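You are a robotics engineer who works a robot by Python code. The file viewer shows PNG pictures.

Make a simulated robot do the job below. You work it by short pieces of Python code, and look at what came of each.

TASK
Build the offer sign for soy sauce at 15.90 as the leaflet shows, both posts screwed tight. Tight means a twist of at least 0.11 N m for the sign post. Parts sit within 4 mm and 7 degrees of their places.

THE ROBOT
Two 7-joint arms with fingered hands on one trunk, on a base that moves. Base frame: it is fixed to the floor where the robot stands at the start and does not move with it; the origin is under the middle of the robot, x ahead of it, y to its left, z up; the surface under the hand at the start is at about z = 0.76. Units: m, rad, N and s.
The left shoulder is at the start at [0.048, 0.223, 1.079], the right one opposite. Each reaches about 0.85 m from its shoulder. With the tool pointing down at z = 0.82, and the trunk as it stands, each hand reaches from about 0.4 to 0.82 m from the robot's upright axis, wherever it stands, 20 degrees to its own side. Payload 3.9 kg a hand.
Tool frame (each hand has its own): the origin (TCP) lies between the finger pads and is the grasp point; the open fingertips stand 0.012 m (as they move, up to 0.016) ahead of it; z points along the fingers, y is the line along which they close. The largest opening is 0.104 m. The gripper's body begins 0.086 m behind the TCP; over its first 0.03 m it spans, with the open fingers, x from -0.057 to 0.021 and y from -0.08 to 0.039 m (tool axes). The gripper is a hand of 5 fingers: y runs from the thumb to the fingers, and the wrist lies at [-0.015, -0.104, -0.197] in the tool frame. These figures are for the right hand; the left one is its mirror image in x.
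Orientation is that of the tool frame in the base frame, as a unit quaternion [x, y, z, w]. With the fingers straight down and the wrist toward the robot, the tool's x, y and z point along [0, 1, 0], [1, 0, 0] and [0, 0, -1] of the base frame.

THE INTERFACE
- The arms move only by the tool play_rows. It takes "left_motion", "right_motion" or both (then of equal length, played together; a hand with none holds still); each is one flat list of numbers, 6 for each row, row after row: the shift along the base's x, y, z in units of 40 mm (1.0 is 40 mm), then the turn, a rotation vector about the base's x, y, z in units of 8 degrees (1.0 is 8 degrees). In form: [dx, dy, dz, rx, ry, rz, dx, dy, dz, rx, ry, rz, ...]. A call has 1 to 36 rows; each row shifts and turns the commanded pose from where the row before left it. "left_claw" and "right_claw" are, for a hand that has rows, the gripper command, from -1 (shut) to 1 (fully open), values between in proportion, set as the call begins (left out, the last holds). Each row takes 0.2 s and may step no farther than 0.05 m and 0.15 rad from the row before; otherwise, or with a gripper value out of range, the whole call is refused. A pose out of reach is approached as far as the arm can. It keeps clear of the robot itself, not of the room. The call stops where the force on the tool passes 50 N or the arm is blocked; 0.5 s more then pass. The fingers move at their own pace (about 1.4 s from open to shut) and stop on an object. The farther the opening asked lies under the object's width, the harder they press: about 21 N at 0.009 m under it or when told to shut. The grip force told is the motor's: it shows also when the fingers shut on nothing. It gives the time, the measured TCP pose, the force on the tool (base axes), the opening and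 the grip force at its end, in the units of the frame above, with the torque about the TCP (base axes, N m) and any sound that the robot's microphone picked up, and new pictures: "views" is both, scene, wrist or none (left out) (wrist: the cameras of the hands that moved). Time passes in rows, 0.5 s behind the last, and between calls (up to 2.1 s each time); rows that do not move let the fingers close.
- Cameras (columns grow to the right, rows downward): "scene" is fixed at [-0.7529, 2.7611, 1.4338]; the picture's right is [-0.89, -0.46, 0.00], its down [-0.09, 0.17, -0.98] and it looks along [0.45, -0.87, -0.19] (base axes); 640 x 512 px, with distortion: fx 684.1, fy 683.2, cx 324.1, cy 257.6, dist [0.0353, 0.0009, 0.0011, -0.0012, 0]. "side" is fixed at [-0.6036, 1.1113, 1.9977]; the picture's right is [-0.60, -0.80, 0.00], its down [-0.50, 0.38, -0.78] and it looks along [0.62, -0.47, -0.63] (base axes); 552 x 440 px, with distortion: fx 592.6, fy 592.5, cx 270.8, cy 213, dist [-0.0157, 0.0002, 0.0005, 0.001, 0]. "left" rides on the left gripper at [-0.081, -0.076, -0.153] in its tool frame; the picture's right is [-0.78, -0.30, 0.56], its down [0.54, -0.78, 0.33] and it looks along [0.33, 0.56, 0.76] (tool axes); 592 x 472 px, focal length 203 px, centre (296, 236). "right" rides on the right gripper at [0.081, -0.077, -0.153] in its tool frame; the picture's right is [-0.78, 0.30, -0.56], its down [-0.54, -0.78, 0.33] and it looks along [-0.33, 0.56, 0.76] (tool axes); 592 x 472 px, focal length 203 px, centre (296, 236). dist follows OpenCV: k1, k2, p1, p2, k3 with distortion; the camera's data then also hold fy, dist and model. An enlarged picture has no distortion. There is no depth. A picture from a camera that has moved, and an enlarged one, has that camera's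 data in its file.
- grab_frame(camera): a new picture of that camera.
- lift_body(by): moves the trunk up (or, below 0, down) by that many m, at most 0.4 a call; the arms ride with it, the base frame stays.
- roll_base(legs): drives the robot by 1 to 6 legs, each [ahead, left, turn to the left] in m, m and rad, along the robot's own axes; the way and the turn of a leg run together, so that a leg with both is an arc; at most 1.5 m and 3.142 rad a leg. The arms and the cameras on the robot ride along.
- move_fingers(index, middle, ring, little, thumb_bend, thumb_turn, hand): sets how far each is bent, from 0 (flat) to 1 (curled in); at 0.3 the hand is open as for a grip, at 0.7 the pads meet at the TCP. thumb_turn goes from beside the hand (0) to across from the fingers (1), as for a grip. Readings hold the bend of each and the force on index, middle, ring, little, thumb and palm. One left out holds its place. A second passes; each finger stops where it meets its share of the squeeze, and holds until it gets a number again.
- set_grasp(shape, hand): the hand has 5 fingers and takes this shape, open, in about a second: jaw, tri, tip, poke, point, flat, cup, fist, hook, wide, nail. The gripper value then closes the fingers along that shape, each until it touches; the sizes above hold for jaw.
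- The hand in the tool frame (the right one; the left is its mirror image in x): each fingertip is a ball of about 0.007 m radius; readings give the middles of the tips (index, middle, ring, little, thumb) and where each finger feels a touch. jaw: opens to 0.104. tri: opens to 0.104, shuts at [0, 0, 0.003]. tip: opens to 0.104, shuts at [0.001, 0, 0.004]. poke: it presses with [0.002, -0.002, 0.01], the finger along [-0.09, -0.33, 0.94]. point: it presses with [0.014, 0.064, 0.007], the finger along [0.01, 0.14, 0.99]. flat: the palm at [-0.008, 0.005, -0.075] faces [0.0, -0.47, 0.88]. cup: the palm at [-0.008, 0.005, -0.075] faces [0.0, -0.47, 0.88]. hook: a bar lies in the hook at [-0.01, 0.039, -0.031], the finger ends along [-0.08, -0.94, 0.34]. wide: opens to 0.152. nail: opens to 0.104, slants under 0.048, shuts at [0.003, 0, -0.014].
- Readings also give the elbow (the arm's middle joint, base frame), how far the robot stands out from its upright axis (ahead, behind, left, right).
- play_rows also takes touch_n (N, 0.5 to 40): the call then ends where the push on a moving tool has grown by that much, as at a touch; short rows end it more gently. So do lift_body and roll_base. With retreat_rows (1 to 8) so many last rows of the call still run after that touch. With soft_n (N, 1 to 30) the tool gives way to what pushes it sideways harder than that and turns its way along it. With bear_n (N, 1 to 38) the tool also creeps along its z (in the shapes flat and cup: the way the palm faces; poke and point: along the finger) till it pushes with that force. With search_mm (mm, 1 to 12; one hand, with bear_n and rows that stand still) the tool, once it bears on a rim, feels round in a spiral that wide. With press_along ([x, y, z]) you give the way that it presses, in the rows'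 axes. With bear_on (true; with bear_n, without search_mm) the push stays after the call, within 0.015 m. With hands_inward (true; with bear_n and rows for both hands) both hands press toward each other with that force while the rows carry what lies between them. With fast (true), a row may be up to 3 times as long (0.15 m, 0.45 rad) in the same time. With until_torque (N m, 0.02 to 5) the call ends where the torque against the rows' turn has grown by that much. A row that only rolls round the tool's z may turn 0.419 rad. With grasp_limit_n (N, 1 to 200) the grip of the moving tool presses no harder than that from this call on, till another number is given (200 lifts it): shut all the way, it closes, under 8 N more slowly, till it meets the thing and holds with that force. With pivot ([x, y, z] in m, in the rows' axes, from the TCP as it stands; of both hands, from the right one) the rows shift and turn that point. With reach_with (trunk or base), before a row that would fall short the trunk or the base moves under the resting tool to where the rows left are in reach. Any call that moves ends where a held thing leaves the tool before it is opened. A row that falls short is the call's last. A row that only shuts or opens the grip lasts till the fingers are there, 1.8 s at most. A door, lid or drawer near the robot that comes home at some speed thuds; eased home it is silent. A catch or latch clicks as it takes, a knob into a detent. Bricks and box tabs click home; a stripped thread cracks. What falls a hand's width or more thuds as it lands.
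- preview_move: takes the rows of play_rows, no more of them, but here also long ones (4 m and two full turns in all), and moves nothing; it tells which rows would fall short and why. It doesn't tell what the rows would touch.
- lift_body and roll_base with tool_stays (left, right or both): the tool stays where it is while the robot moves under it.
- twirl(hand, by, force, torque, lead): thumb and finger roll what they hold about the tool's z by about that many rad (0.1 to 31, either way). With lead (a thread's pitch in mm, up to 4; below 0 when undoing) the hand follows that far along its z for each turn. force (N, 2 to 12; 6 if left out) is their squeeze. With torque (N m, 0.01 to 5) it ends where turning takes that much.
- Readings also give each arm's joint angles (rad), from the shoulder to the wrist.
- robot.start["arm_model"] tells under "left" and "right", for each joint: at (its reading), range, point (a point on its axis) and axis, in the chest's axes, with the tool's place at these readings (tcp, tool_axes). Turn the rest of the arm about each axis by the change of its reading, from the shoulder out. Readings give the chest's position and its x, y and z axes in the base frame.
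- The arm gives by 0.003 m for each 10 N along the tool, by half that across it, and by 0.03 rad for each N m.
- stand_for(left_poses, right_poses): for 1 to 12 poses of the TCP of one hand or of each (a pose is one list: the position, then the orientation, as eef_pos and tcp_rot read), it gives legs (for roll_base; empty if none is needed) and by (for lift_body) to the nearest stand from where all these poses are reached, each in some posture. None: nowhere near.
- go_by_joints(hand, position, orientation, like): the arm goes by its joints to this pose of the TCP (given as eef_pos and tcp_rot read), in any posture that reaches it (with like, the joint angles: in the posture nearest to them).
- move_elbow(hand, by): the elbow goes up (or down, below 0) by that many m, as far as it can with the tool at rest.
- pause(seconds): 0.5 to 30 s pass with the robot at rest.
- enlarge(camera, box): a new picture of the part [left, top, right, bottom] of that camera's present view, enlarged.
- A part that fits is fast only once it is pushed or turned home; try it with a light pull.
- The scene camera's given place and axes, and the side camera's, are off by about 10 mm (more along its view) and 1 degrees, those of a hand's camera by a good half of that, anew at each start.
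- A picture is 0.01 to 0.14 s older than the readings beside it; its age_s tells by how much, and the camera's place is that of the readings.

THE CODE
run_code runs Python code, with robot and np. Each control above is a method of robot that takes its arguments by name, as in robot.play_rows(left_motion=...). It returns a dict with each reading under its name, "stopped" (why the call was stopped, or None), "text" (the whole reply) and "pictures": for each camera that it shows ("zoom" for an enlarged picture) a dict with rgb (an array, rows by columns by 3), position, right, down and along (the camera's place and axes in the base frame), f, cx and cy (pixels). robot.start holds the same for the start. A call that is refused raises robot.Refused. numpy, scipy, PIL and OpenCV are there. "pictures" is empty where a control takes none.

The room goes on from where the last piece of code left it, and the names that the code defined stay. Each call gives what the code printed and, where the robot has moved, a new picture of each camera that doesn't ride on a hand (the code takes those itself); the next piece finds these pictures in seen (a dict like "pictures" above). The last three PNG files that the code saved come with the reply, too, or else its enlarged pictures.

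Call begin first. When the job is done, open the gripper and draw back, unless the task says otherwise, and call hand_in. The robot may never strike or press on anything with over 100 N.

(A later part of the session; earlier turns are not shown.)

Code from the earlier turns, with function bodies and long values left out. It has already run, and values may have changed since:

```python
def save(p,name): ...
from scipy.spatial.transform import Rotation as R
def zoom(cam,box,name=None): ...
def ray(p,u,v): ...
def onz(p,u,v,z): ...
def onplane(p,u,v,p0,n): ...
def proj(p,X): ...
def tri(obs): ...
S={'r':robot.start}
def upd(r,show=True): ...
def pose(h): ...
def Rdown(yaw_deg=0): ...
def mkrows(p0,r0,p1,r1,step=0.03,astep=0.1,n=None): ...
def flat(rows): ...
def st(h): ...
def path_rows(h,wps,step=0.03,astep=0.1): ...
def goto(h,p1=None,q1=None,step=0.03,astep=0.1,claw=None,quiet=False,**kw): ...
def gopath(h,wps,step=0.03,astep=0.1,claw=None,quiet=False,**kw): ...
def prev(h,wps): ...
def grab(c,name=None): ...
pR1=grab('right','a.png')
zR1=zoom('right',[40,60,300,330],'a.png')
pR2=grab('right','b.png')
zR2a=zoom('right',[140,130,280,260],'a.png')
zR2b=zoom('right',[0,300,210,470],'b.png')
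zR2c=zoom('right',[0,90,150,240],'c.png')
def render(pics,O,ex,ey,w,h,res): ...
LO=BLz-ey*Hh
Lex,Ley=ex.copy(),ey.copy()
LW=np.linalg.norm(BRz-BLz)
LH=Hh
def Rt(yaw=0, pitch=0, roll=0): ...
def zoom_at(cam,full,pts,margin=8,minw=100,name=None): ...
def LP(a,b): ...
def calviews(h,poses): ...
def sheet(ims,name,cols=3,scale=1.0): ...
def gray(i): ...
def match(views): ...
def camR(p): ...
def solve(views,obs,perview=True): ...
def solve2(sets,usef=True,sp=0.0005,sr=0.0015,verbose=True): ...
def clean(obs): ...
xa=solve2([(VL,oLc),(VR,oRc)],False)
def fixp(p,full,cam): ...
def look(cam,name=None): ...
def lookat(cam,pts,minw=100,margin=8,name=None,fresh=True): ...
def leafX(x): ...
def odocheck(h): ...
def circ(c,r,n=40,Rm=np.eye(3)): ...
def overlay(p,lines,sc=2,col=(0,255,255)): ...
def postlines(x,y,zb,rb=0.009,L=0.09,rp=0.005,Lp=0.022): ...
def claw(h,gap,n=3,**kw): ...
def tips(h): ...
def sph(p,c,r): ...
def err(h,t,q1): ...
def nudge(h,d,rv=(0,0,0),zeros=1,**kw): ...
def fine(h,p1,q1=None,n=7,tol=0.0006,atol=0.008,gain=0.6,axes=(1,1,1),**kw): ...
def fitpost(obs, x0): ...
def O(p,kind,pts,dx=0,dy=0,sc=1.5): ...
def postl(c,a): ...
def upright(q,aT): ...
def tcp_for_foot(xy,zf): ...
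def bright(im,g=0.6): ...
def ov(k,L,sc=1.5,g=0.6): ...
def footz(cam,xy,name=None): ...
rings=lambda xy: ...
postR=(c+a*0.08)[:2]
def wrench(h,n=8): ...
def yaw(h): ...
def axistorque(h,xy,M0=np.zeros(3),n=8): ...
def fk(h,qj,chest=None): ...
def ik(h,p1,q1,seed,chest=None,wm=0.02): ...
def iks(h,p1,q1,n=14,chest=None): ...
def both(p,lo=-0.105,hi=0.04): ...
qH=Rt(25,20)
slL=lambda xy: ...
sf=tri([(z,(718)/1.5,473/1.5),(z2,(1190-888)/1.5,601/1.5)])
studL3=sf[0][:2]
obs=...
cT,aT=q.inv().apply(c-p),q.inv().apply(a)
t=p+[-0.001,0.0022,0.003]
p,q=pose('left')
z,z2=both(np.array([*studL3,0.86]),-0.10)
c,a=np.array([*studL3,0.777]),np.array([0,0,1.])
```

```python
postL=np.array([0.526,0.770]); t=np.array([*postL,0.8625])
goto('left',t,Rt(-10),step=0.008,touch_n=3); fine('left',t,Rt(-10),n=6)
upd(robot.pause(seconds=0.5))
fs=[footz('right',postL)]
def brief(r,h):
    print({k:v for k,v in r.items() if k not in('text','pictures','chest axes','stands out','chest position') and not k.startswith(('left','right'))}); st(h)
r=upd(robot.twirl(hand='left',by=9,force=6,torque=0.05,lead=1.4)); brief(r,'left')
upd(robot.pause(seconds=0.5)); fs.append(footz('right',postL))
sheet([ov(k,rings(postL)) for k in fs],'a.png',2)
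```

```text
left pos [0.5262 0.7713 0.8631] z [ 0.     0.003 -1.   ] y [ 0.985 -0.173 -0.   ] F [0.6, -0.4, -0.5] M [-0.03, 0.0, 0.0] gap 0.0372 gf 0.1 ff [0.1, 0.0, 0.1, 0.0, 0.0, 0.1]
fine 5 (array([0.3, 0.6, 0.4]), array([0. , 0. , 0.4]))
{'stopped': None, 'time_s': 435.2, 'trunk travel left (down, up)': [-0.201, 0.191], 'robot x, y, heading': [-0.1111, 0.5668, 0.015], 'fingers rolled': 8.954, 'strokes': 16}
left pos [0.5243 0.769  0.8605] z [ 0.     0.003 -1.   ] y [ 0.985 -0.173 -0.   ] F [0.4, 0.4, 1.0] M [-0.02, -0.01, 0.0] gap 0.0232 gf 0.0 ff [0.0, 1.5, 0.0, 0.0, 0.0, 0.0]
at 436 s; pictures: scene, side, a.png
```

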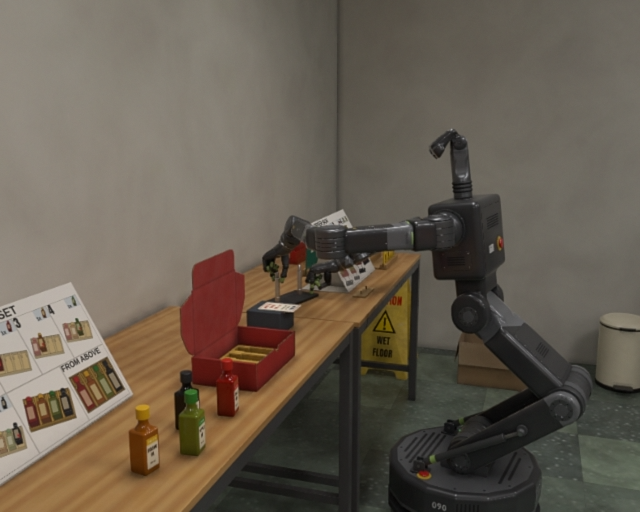

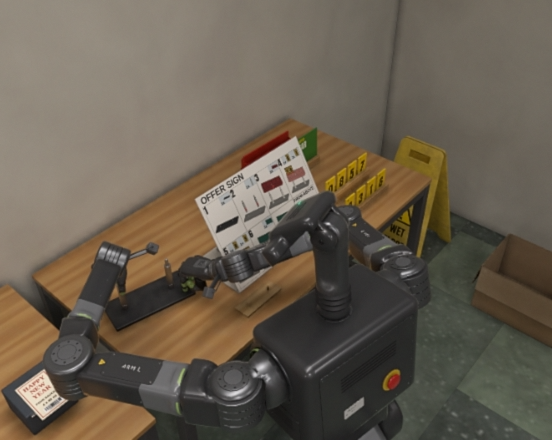

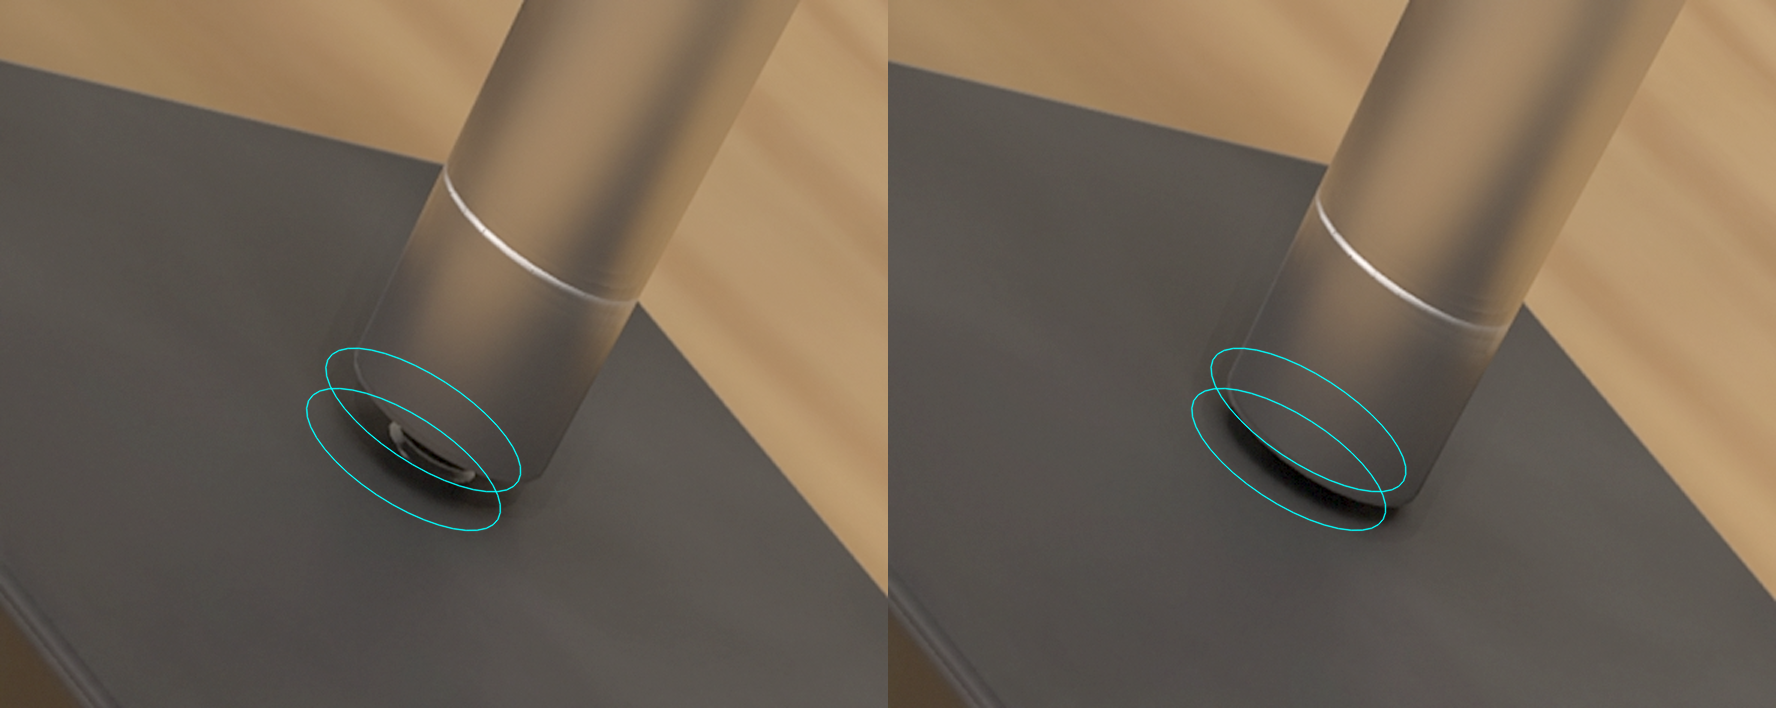

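```python
fine('left',[*postL,0.8605],Rt(-10),n=4)
r=upd(robot.twirl(hand='left',by=8,force=6,torque=0.05,lead=1.8)); brief(r,'left')
upd(robot.pause(seconds=0.5)); fs.append(footz('right',postL))
sheet([ov(k,rings(postL)) for k in fs[-2:]],'a.png',2)
```

```text
fine 3 (array([-0.7,  0.2, -1.8]), array([ 2.8, -0.2,  0.4]))
STOPPED: the twist at the wrist rose to the torque asked for
{'stopped': 'the twist at the wrist rose to the torque asked for', 'time_s': 463.8, 'trunk travel left (down, up)': [-0.201, 0.191], 'robot x, y, heading': [-0.111, 0.5668, 0.015], 'fingers rolled': 7.61, 'strokes': 11}
left pos [0.5253 0.7709 0.8572] z [ 0.     0.003 -1.   ] y [ 0.985 -0.173 -0.   ] F [0.0, 0.1, 0.5] M [0.03, 0.01, -0.02] gap 0.0222 gf 0.0 ff [0.0, 0.1, 0.0, 0.0, 0.0, 0.1]
at 464 s; pictures: scene, side, a.png
```

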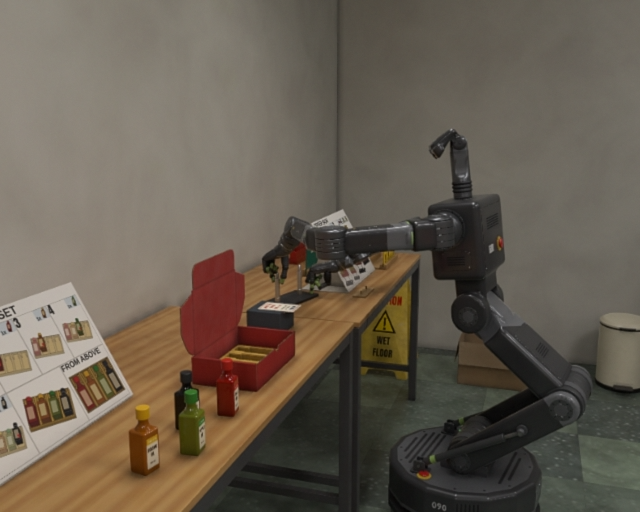

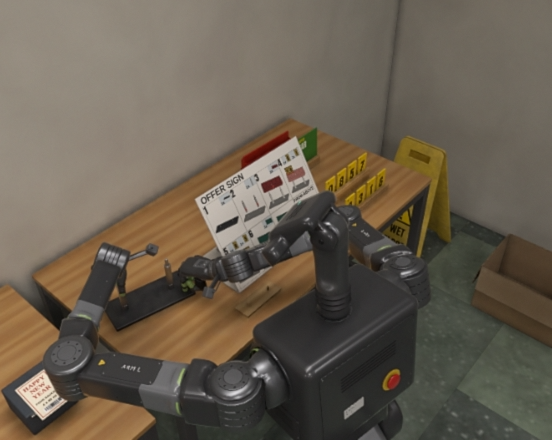

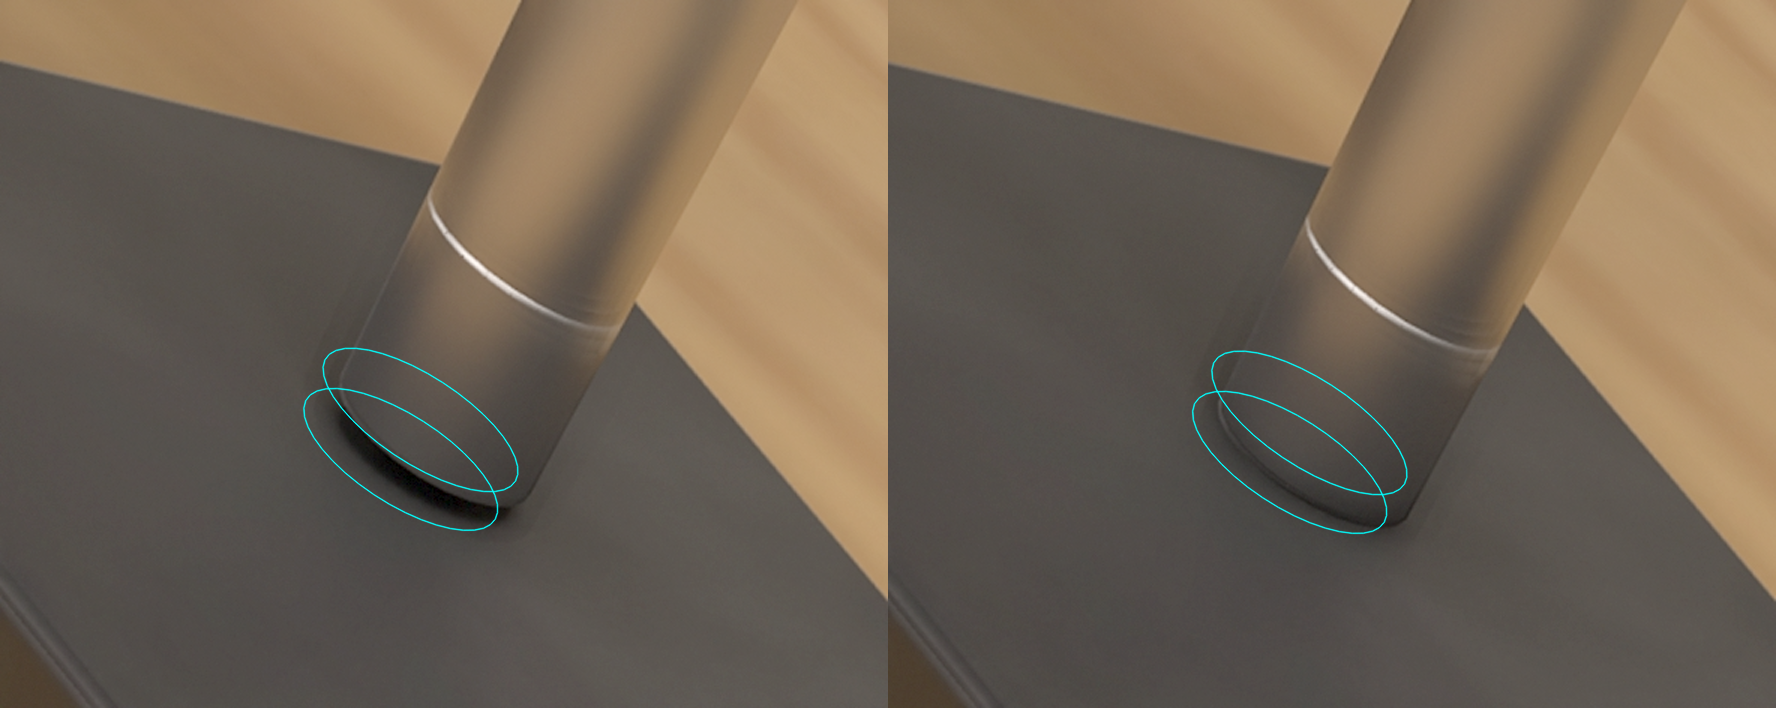

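```python
claw('left',0.04,n=2)
goto('left',[*postL,0.93],Rt(0),step=0.012)
r=upd(robot.set_grasp(shape='tri',hand='left')); claw('left',0.04,n=4)
t=np.array([*postL,0.849])
goto('left',t,Rt(0),step=0.008,touch_n=3); fine('left',t,Rt(0),n=5)
F0,M0,sd=wrench('left',10); print('bias',F0,M0,sd)
claw('left',0.0,n=1,grasp_limit_n=20); claw('left',0.0,n=5)
print(S['r']['left_fingertips'],S['r'].get('left_touch'))
axistorque('left',postL,M0)
for i in range(10):
    r=nudge('left',[0,0,0],[0,0,-np.radians(3)],until_torque=0.2)
    if 'sound' in r['text'] or 'crack' in r['text']: print(r['text'])
    T=axistorque('left',postL,M0,n=6)
    if T>0.16: break
```

```text
left pos [0.5254 0.7707 0.8574] z [ 0.  0. -1.] y [ 0.985 -0.173  0.   ] F [-0.2, 0.0, -0.3] M [0.0, -0.02, 0.01] gap 0.0371 gf 0.0 ff [0.1, 0.2, 0.0, 0.0, 0.0, 0.0]
left pos [0.5259 0.7687 0.9289] z [-0.004 -0.001 -1.   ] y [ 1.    -0.    -0.004] F [0.5, -0.5, 0.1] M [0.04, 0.0, 0.02] gap 0.0371 gf 0.0 ff [0.0, 0.1, 0.0, 0.1, 0.0, 0.1]
left pos [0.526  0.769  0.9286] z [-0.006  0.    -1.   ] y [ 1.     0.    -0.006] F [-0.1, 0.2, 0.3] M [0.0, -0.02, 0.01] gap 0.04 gf 0.1 ff [0.0, 0.0, 0.1, 0.1, 0.0, 0.1]
left pos [0.5256 0.7708 0.8498] z [ 0.004  0.004 -1.   ] y [ 1.    -0.003  0.004] F [0.3, 0.0, -0.8] M [-0.03, -0.01, -0.04] gap 0.04 gf 0.1 ff [0.1, 0.0, 0.1, 0.1, 0.0, 0.1]
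fine 3 (array([-0.2,  0.4,  0.3]), array([ 4.2, -4.2, -2.8]))
bias [ 0.047  0.043 -0.037] [-0.004 -0.003  0.004] 0.01624807680927192
left pos [0.5258 0.7701 0.8488] z [ 0.004  0.004 -1.   ] y [ 1.    -0.003  0.004] F [-0.2, 1.3, -0.4] M [0.0, 0.0, -0.05] gap 0.0111 gf 14.1 ff [5.4, 7.0, 0.1, 0.0, 12.1, 0.1]
left pos [0.526  0.7698 0.8489] z [ 0.007  0.004 -1.   ] y [ 1.    -0.004  0.007] F [1.2, 0.4, -0.5] M [0.0, -0.07, -0.03] gap 0.0094 gf 15.9 ff [7.1, 8.0, 0.0, 0.1, 14.0, 0.0]
[[-0.0089, 0.0089, 0.0038], [0.0089, 0.0113, 0.0036], [0.0243, -0.0054, -0.0652], [0.0369, -0.0063, -0.0697], [0.0004, -0.0138, 0.0027]] [[-0.0056, 0.0065, 0.0039], [0.0068, 0.0077, 0.0038], None, None, [0.0, -0.0088, 0.0024]]
yaw -0.2 F [ 0.9  -0.14 -0.1 ] M [-0.004 -0.04  -0.034] T axis -0.038 sd 0.017 off [0.  0.1 0. ] ff [7.2, 8.1, 0.1, 0.0, 13.9, 0.0] gap 0.0094
yaw -2.8 F [0.56 0.19 0.51] M [-0.    -0.032  0.002] T axis -0.001 sd 0.013 off [-0.6  1.6  0. ] ff [6.9, 8.3, 0.1, 0.1, 13.4, 0.0] gap 0.0095
yaw -5.8 F [0.16 0.48 1.03] M [ 0.002 -0.02   0.067] T axis 0.063 sd 0.030 off [0.4 1.  0. ] ff [10.0, 15.2, 0.0, 0.1, 18.7, 0.1] gap 0.0076
yaw -8.7 F [0.35 0.3  0.69] M [ 0.028 -0.057  0.082] T axis 0.078 sd 0.031 off [0.3 0.6 0. ] ff [8.5, 14.3, 0.0, 0.0, 19.2, 0.1] gap 0.0083
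yaw -11.9 F [-0.21 -0.24  0.77] M [ 0.022 -0.062  0.087] T axis 0.083 sd 0.018 off [-0.1  0.1  0. ] ff [6.2, 14.3, 0.0, 0.0, 19.0, 0.0] gap 0.0069
yaw -14.5 F [-1.49  1.41  0.62] M [ 0.022 -0.008  0.125] T axis 0.121 sd 0.015 off [-0.3  0.3  0. ] ff [6.9, 14.5, 0.0, 0.1, 19.4, 0.0] gap 0.0073
yaw -17.6 F [0.24 2.86 0.34] M [ 0.047 -0.033  0.123] T axis 0.119 sd 0.020 off [0.  0.3 0. ] ff [7.0, 16.1, 0.0, 0.0, 19.0, 0.0] gap 0.0071
yaw -20.8 F [-1.34  2.54  0.5 ] M [ 0.04  -0.058  0.153] T axis 0.150 sd 0.016 off [-0.4  0.3  0. ] ff [6.6, 15.9, 0.1, 0.0, 20.3, 0.0] gap 0.0083
yaw -23.9 F [0.34 3.06 0.71] M [ 0.043 -0.077  0.167] T axis 0.163 sd 0.011 off [-0.2  0.4  0. ] ff [6.2, 17.4, 0.1, 0.1, 19.7, 0.1] gap 0.0083
at 518 s; pictures: scene, side
```

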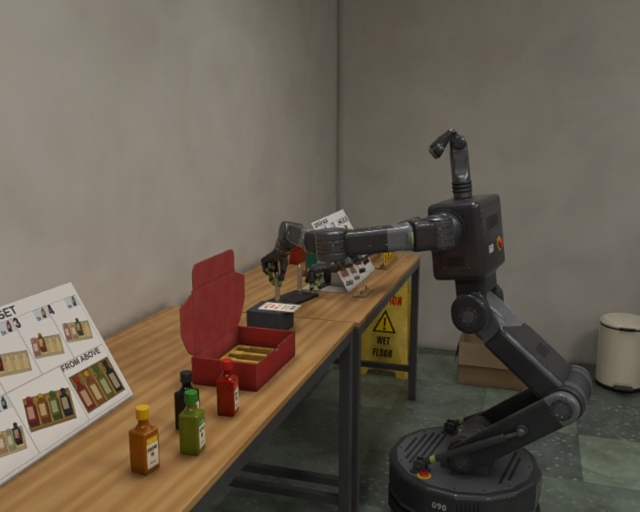

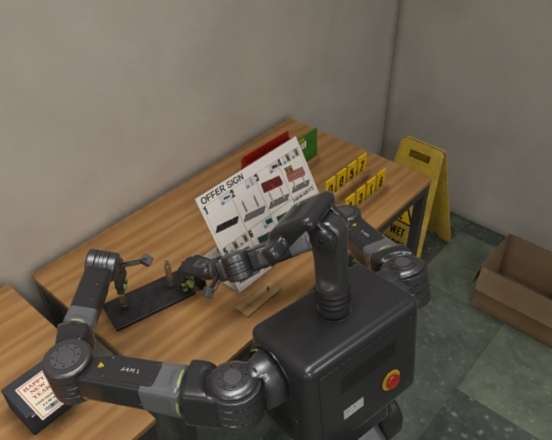

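```python
r=nudge('left',[0,0,0],[0,0,-np.radians(2.5)],until_torque=0.2)
T=axistorque('left',postL,M0,n=10)
print([k for k in r if not k.startswith(('left','right'))])
claw('left',0.045,n=4)
goto('left',[*postL,0.95],None,step=0.012)
p,q=pose('right')
gopath('right',[(p+[-0.01,-0.003,0.03],None),([0.42,0.585,0.92],qH),([0.33,0.50,1.0],Rt(25,10))],step=0.015)
goto('left',[0.42,0.84,0.97],Rt(-10))
upd(robot.pause(seconds=0.5))
pp=[[*postL,0.77],[*postL,0.89],[*postR,0.77],[*postR,0.89]]
Q1=lookat('left',pp,margin=15); Q2=lookat('right',pp,margin=15)
sheet([ov(k,postlines(*postL,0.772)+postlines(*postR,0.772)) for k in (Q1,Q2)],'a.png',2)
```

```text
yaw -26.1 F [-1.76  2.37  1.  ] M [ 0.035 -0.091  0.167] T axis 0.162 sd 0.027 off [-0.4  1.2  0. ] ff [5.4, 16.3, 0.0, 0.1, 20.3, 0.0] gap 0.0084
['stopped', 'text', 'time_s', 'trunk travel left (down, up)', 'robot x, y, heading', 'stands out', 'chest position', 'chest axes', 'pictures']
left pos [0.5267 0.7686 0.8497] z [ 0.004 -0.002 -1.   ] y [ 0.896 -0.445  0.004] F [1.1, -0.4, 0.0] M [0.0, 0.0, -0.01] gap 0.045 gf 0.0 ff [0.0, 0.0, 0.0, 0.0, 0.0, 0.0]
left pos [0.5247 0.7695 0.9507] z [ 0.004 -0.002 -1.   ] y [ 0.896 -0.445  0.004] F [-0.4, -0.3, 0.9] M [-0.01, 0.02, -0.01] gap 0.045 gf 0.0 ff [0.0, 0.1, 0.0, 0.1, 0.0, 0.0]
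right pos [0.3302 0.4994 0.9956] z [ 0.155  0.073 -0.985] y [0.893 0.415 0.172] F [-0.1, -0.1, 0.1] M [0.02, -0.04, 0.0] gap 0.0 gf 0.1 ff [0.0, 0.0, 0.1, 0.0, 0.1, 0.0]
left pos [0.4196 0.843  0.9698] z [ 0.001  0.006 -1.   ] y [ 0.984 -0.178 -0.001] F [-0.3, -0.2, 0.1] M [0.01, 0.02, -0.01] gap 0.045 gf 0.1 ff [0.0, 0.0, 0.0, 0.0, 0.0, 0.1]
at 535 s; pictures: scene, side, a.png
```

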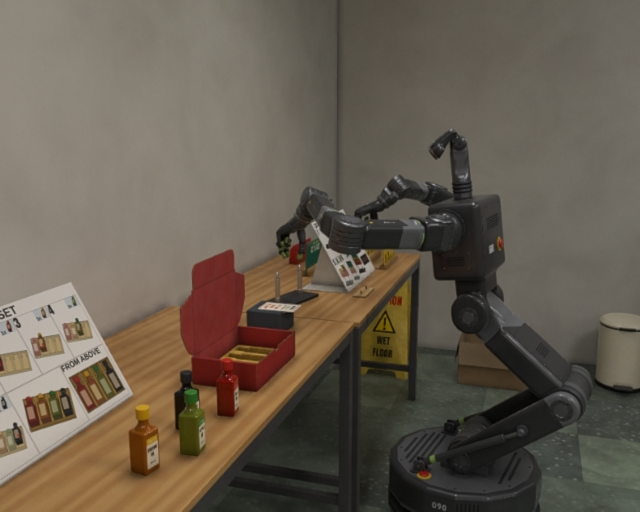

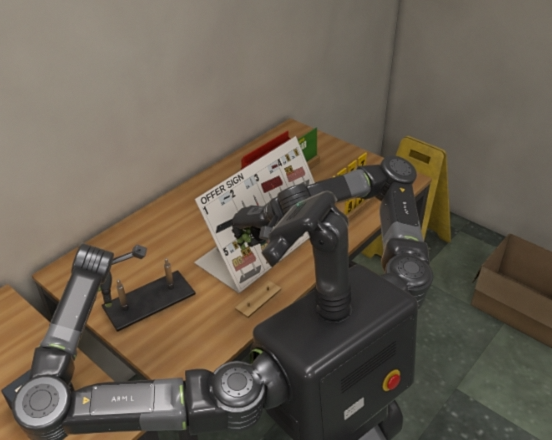

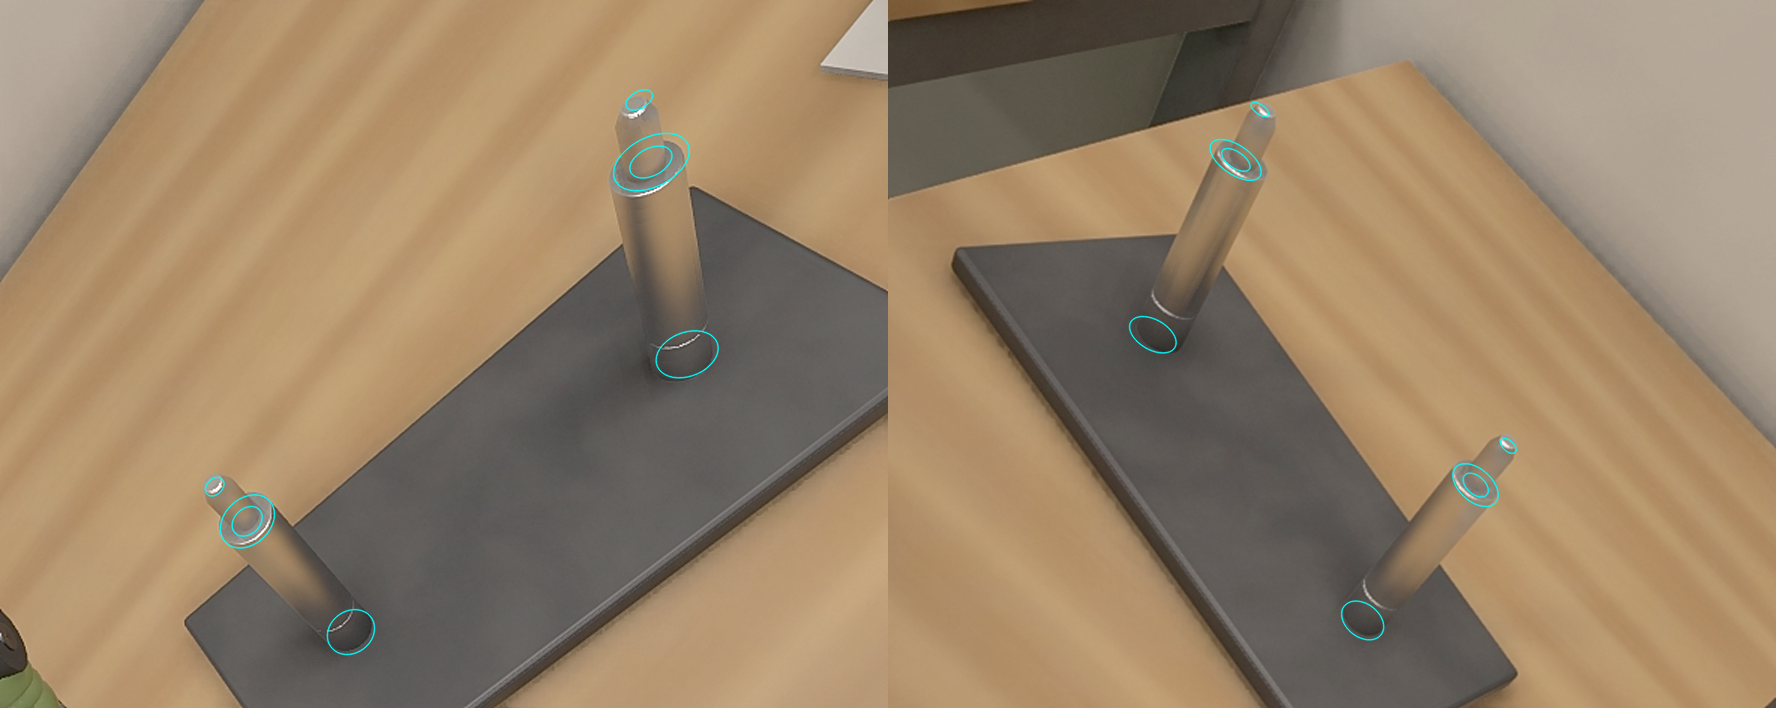

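```python
tL=tri([(Q1,215/1.5,486/1.5),(Q2,(1263-888)/1.5,109/1.5)]); tR=tri([(Q1,636/1.5,105/1.5),(Q2,(1506-888)/1.5,444/1.5)]); print(tL,tR,np.linalg.norm(tL[0]-tR[0]))
Z1=fixp(zR1,pR1,'right'); Z2=fixp(zR2a,pR2,'right'); Z3=fixp(zR2b,pR2,'right'); Z4=fixp(zR2c,pR2,'right'); F2=fixp(pR2,pR2,'right')
print('rail top L',tri([(Z1,357,80),(Z2,154,84)]))
print('rail top R',tri([(Z1,483,188),(Z2,487,327)]))
print('rail bottom front',onz(Z2,120,186,0.76),onz(Z2,427,393,0.76))
print('vinegar top L',tri([(Z1,322,102),(Z2,12,206)]))
print('vinegar top R',tri([(Z1,476,222),(F2,253,259)]))
print('soy top R',tri([(Z1,298,92),(Z4,351,291)]))
print('card 0 top R',tri([(Z1,237,264),(Z3,122,118)]))
print('card 7 top R',tri([(Z1,404,363),(Z3,531,251)]))
print('card 6 top R',tri([(Z1,358,433),(Z3,420,436)]))
print('table corner',tri([(Z1,556,228),(F2,313,230)]), onz(fixp(pR1,pR1,'right'),244,390,0.76))
```

```text
(array([0.5265, 0.7696, 0.8841]), [0.68, 0.68]) (array([0.5194, 0.6287, 0.8833]), [0.29, 0.29]) 0.1410185037535526
rail top L (array([0.8471, 0.1403, 0.8426]), [0.48, 0.48])
rail top R (array([ 0.8871, -0.0895,  0.8401]), [0.13, 0.13])
rail bottom front [0.8246 0.1366 0.76  ] [ 0.8631 -0.0939  0.76  ]
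vinegar top L (array([0.7211, 0.0909, 0.9015]), [0.73, 0.73])
vinegar top R (array([ 0.768 , -0.1236,  0.8954]), [0.56, 0.56])
soy top R (array([0.7064, 0.1092, 0.9021]), [0.45, 0.45])
card 0 top R (array([ 0.5301, -0.0018,  0.879 ]), [0.9, 0.9])
card 7 top R (array([ 0.5632, -0.1776,  0.8734]), [0.63, 0.63])
card 6 top R (array([ 0.486 , -0.1913,  0.8499]), [0.71, 0.71])
table corner (array([ 1.0681, -0.2462,  0.7516]), [3.06, 3.06]) [ 0.4222 -0.3788  0.76  ]
at 535 s; pictures: none, as the robot has not moved
```

```python
def chest_at(x,y,hd,z=1.08,pitch=0.135):
    Rz=R.from_euler('z',hd,degrees=True); return (np.array([x,y,0])+Rz.apply([0.009,0,z]),(Rz*R.from_euler('y',pitch)).as_matrix())
ch=chest_at(0,0,0)
for h,sg,seeds in (('right',1,[[1.43,0.69,-1.27,1.45,1.01,-1.12,0.6],[1.71,0.71,-1.71,1.45,-1.96,0.91,-2.0]]),):
  for seed in seeds:
    for P_ in ([0.55,-0.2,1.0],[0.5,0.1,0.95],[0.5,-0.4,0.95]):
        out={}
        for d in (1,-1):
            x=np.array(seed)
            for yw in range(0,d*211,d*15):
                x,e,mg,el=ik(h,np.array(P_),Rt(yw),x,ch)
                if e>0.02: break
                out[yw]=round(mg,2)
        print(seed[4],P_,sorted(out.items()))
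```

```text
1.01 [0.55, -0.2, 1.0] [(-135, np.float64(0.0)), (-120, np.float64(0.0)), (-105, np.float64(0.08)), (-90, np.float64(0.16)), (-75, np.float64(0.22)), (-60, np.float64(0.28)), (-45, np.float64(0.34)), (-30, np.float64(0.41)), (-15, np.float64(0.5)), (0, np.float64(0.6)), (15, np.float64(0.68)), (30, np.float64(0.74)), (45, np.float64(0.73)), (60, np.float64(0.68)), (75, np.float64(0.57)), (90, np.float64(0.45)), (105, np.float64(0.31)), (120, np.float64(0.16)), (135, np.float64(0.01)), (150, np.float64(0.0))]
1.01 [0.5, 0.1, 0.95] [(-75, np.float64(0.0)), (-60, np.float64(0.06)), (-45, np.float64(0.15)), (-30, np.float64(0.24)), (-15, np.float64(0.34)), (0, np.float64(0.43)), (15, np.float64(0.51)), (30, np.float64(0.58)), (45, np.float64(0.62)), (60, np.float64(0.63)), (75, np.float64(0.62)), (90, np.float64(0.57)), (105, np.float64(0.5)), (120, np.float64(0.41)), (135, np.float64(0.3)), (150, np.float64(0.11))]
1.01 [0.5, -0.4, 0.95] [(-165, np.float64(0.0)), (-150, np.float64(0.0)), (-135, np.float64(0.03)), (-120, np.float64(0.07)), (-105, np.float64(0.1)), (-90, np.float64(0.13)), (-75, np.float64(0.18)), (-60, np.float64(0.25)), (-45, np.float64(0.36)), (-30, np.float64(0.49)), (-15, np.float64(0.57)), (0, np.float64(0.62)), (15, np.float64(0.71)), (30, np.float64(0.78)), (45, np.float64(0.7)), (60, np.float64(0.58)), (75, np.float64(0.45)), (90, np.float64(0.31)), (105, np.float64(0.17)), (120, np.float64(0.05)), (135, np.float64(0.0)), (150, np.float64(0.0)), (165, np.float64(0.0))]
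-1.96 [0.55, -0.2, 1.0] [(-135, np.float64(0.0)), (-120, np.float64(0.0)), (-105, np.float64(0.09)), (-90, np.float64(0.17)), (-75, np.float64(0.24)), (-60, np.float64(0.31)), (-45, np.float64(0.37)), (-30, np.float64(0.45)), (-15, np.float64(0.54)), (0, np.float64(0.65)), (15, np.float64(0.56)), (30, np.float64(0.2))]
-1.96 [0.5, 0.1, 0.95] [(-75, np.float64(0.0)), (-60, np.float64(0.06)), (-45, np.float64(0.14)), (-30, np.float64(0.23)), (-15, np.float64(0.32)), (0, np.float64(0.42)), (15, np.float64(0.5)), (30, np.float64(0.58)), (45, np.float64(0.58)), (60, np.float64(0.18))]
-1.96 [0.5, -0.4, 0.95] [(-210, np.float64(0.0)), (-195, np.float64(0.0)), (-180, np.float64(0.0)), (-165, np.float64(0.0)), (-150, np.float64(0.0)), (-135, np.float64(0.03)), (-120, np.float64(0.08)), (-105, np.float64(0.12)), (-90, np.float64(0.16)), (-75, np.float64(0.2)), (-60, np.float64(0.28)), (-45, np.float64(0.38)), (-30, np.float64(0.51)), (-15, np.float64(0.57)), (0, np.float64(0.4)), (15, np.float64(0.03))]
at 535 s; pictures: none, as the robot has not moved
```

```python
ps=robot.start['pictures']['side']
print('box',onz(ps,503,233,0.3),onz(ps,473,283,0.3),onz(ps,473,313,0.0),'wall foot',onz(ps,470,222,0.0),onz(ps,545,243,0.0),'sign',onz(ps,455,232,0.0))
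def LPc(a,b):
    u,v_=a*LW-0.2,b*LH-0.15; h=xa[:11]
    return LO+(a*LW+h[0]+h[1]*u+h[2]*v_+h[6]*u*u+h[7]*u*v_)*Lex+(b*LH+h[3]+h[4]*u+h[5]*v_+h[6]*u*v_+h[7]*v_*v_)*Ley+(h[8]+h[9]*u+h[10]*v_)*np.cross(Lex,Ley)
print([LPc(*k) for k in((0,0),(1,0),(0,1),(1,1))])
goto('left',[0.28,0.95,1.16],Rt(10))
goto('right',[0.30,0.30,1.15],Rt(0))
x,e,mg,el=ik('right',np.array([0.30,0.28,1.15]),Rt(0),[1.43,0.69,-1.27,1.45,1.01,-1.12,0.6]); print(x,e,mg,el)
print(S['r']['right_joint angles'])
```

```text
box [ 0.3635 -0.8832  0.3   ] [ 0.2466 -0.5298  0.3   ] [ 0.2775 -0.6692  0.    ] wall foot [ 0.694  -1.1706  0.    ] [ 0.3585 -1.3414 -0.    ] sign [ 0.6883 -1.0428  0.    ]
[array([0.5341, 0.5083, 1.0249]), array([0.6094, 0.0988, 1.0244]), array([0.3875, 0.4814, 0.7671]), array([0.4626, 0.0729, 0.7666])]
left pos [0.2802 0.9484 1.1605] z [ 0.003  0.003 -1.   ] y [0.985 0.175 0.003] F [0.6, -0.2, 0.7] M [0.03, -0.02, -0.01] gap 0.045 gf 0.0 ff [0.0, 0.1, 0.1, 0.1, 0.0, 0.1]
right pos [0.3006 0.3014 1.1519] z [-0.003  0.    -1.   ] y [ 1.     0.    -0.003] F [0.6, 0.8, 0.1] M [0.01, 0.01, 0.0] gap 0.0 gf 0.0 ff [0.0, 0.0, 0.1, 0.0, 0.0, 0.0]
[ 2.341   1.1498 -1.3975  1.9972  1.6399 -1.736   0.8594] 0.0001541369824093415 0.2711276945725982 [0.0587 0.0523 1.1803]
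[2.145, 1.075, -1.15, 2.002, -1.553, 1.841, -2.224]
at 540 s; pictures: scene, side
```

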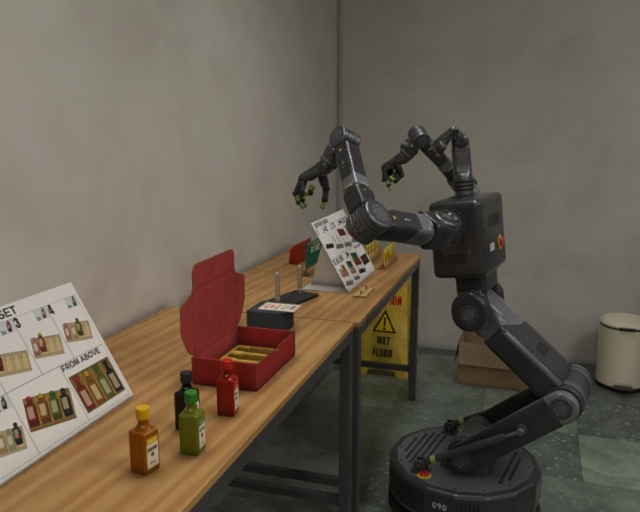

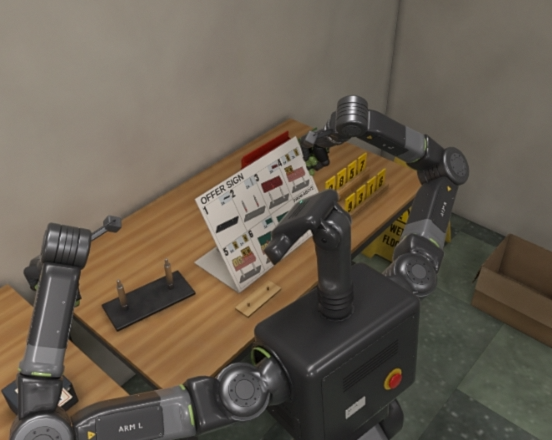

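```python
r=upd(robot.go_by_joints(hand='right',position=[0.33,0.24,1.15],orientation=[float(v) for v in Rt(0).as_quat()],like=[float(v) for v in x]))
st('right'); print(r['right_joint angles'],r['right_elbow'])
upd(robot.set_grasp(shape='jaw',hand='right')); upd(robot.set_grasp(shape='jaw',hand='left'))
def base(): return np.array(S['r']['robot x, y, heading'])
def drive(x,y,hd=None,**kw):
    b=base(); hd=b[2] if hd is None else np.radians(hd)
    d=R.from_euler('z',-b[2]).apply([x-b[0],y-b[1],0]); legs=[]
    if np.linalg.norm(d)>0.003: legs.append([float(d[0]),float(d[1]),0.])
    if abs(hd-b[2])>0.005: legs.append([0.,0.,float(hd-b[2])])
    r=upd(robot.roll_base(legs=legs,**kw)); print('base',base(),r['stands out']); return r
drive(0.0,0.0,12)
drive(0.14,-0.06)
st('left');st('right')
```

```text
right pos [0.3301 0.2397 1.1513] z [ 0.004  0.001 -1.   ] y [1.    0.004 0.004] F [0.5, 0.0, 0.1] M [0.02, -0.01, -0.01] gap 0.0 gf 0.1 ff [0.0, 0.0, 0.0, 0.0, 0.0, 0.0]
[2.231, 1.185, -1.337, 1.871, 1.571, -1.712, 0.688] [0.0557, 0.0507, 1.1653]
base [-0.0018 -0.0082  0.211 ] [0.514, 0.411, 0.603, 0.59]
base [ 0.1411 -0.0629  0.213 ] [0.514, 0.411, 0.604, 0.589]
left pos [0.4486 0.3915 1.1599] z [ 0.004 -0.005 -1.   ] y [0.93  0.367 0.002] F [0.3, 0.2, -0.4] M [-0.01, -0.02, 0.0] gap 0.0964 gf 0.0 ff [0.0, 0.0, 0.0, 0.0, 0.1, 0.0]
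right pos [ 0.6383 -0.2919  1.1503] z [ 0.003  0.003 -1.   ] y [0.981 0.194 0.003] F [0.3, 0.4, -0.3] M [0.02, 0.01, 0.02] gap 0.0976 gf 0.0 ff [0.0, 0.0, 0.0, 0.0, 0.0, 0.0]
at 557 s; pictures: scene, side
```

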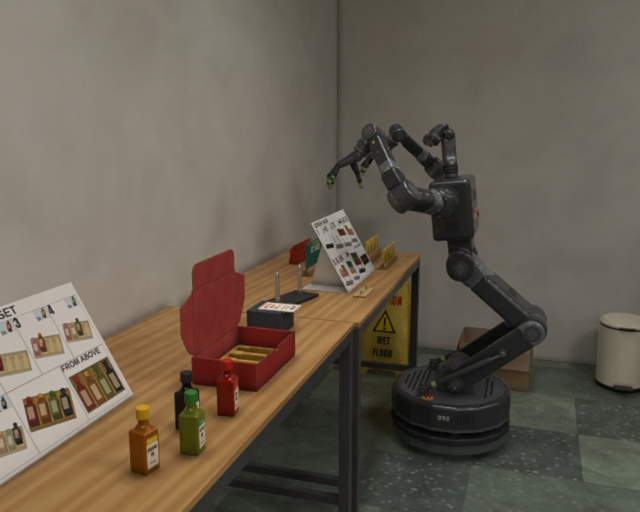

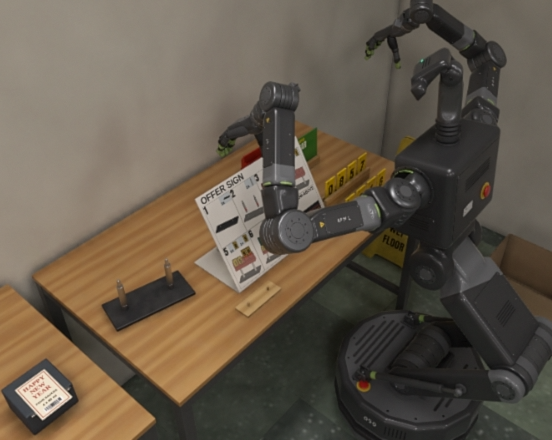

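```python
railpts=[[0.82,0.145,0.76],[0.87,-0.10,0.76],[0.85,0.145,0.845],[0.89,-0.095,0.845]]
wp=[([0.80,-0.14,1.02],Rt(30)),([0.90,-0.06,1.0],Rt(15))]
r=prev('right',wp)
goto('right',*wp[0]); upd(robot.pause(seconds=0.5))
RA=lookat('right',railpts,margin=12,name='a.png'); RAf=look('right','c.png')
goto('right',*wp[1]); upd(robot.pause(seconds=0.5)); print(S['r']['right_elbow'])
RB=lookat('right',railpts,margin=12,name='b.png')
```

```text
every row is in reach
right fingertips at the last pose, as now bent (base frame): [[0.955, -0.039, 0.997], [0.961, -0.055, 0.996], [0.966, -0.07, 1.0], [0.966, -0.087, 1.018], [0.843, -0.076, 0.999]]
right pos [ 0.8036 -0.1385  1.0192] z [-0.002  0.001 -1.   ] y [ 0.865  0.501 -0.001] F [0.5, 0.3, 0.9] M [0.0, 0.01, -0.02] gap 0.0976 gf 0.1 ff [0.0, 0.0, 0.1, 0.0, 0.0, 0.0]
right pos [ 0.9    -0.061   1.0012] z [ 0.001 -0.008 -1.   ] y [ 0.966  0.258 -0.001] F [0.4, -0.7, 1.1] M [0.0, 0.0, -0.01] gap 0.0976 gf 0.0 ff [0.0, 0.0, 0.1, 0.1, 0.0, 0.0]
[0.5594, -0.2804, 1.1329]
at 569 s; pictures: scene, side, a.png, c.png, b.png
```

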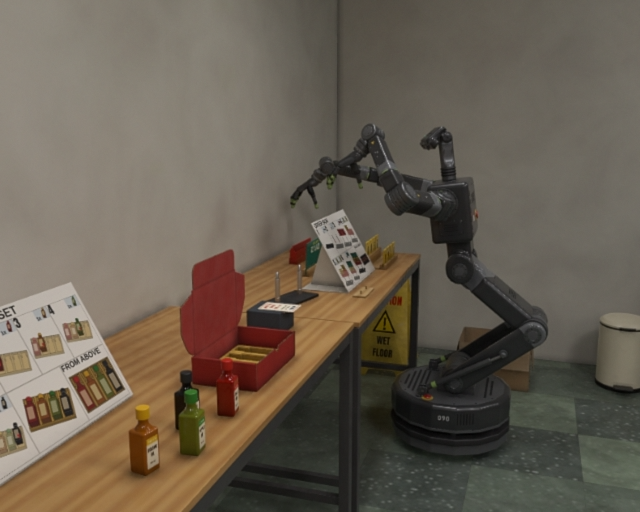

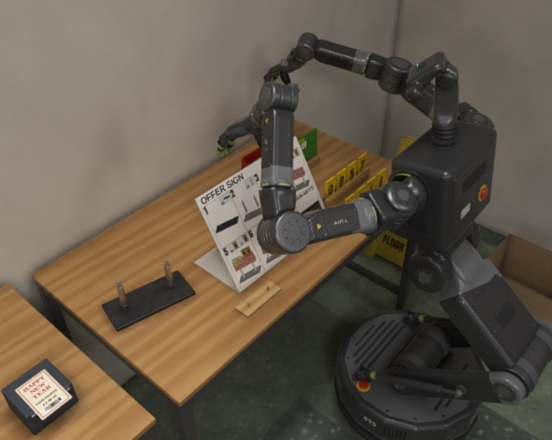

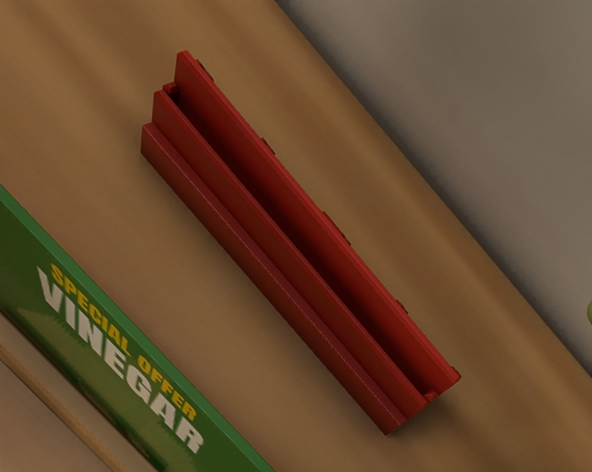

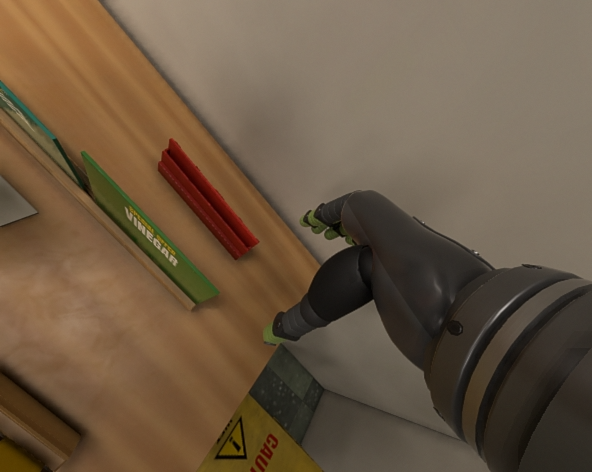

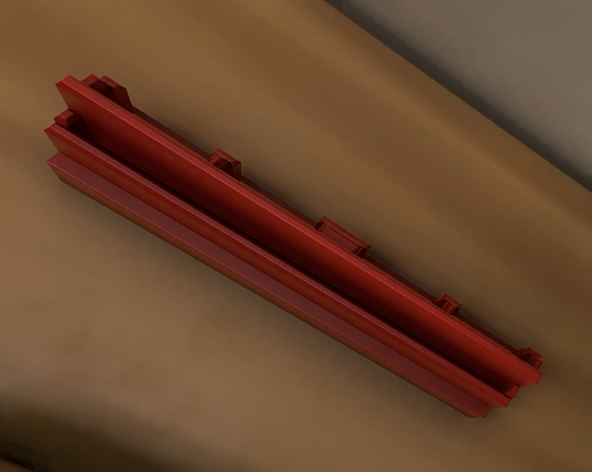

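```python
wp=[([0.92,-0.06,0.99],Rt(12,-30))]
r=prev('right',wp)
if 'every row' in r['text']:
    goto('right',*wp[0],step=0.015); upd(robot.pause(seconds=0.5))
    RC=lookat('right',railpts,margin=12); print(RC['position'])
    sheet([ov(RC,[],2,0.6)],'a.png',1)
sheet([ov(RB,[],2,0.6)],'b.png',1)
sheet([ov(RA,[],2,0.6)],'c.png',1)
```

```text
right hand would fall short: row 1, 2 (row 1: the arm is stretched; short by 0.006 m and 0.14 rad; no clear posture reaches the last pose from here; it does with the base 0.2 m ahead and 0.0 to the left; with reach_with the robot looks for a place from which the rows are in reach)
right fingertips at the last pose, as now bent (base frame): [[0.963, -0.045, 0.959], [0.968, -0.061, 0.957], [0.974, -0.076, 0.96], [0.982, -0.091, 0.977], [0.866, -0.071, 1.019]]
at 571 s; pictures: scene, side, b.png, c.png
```

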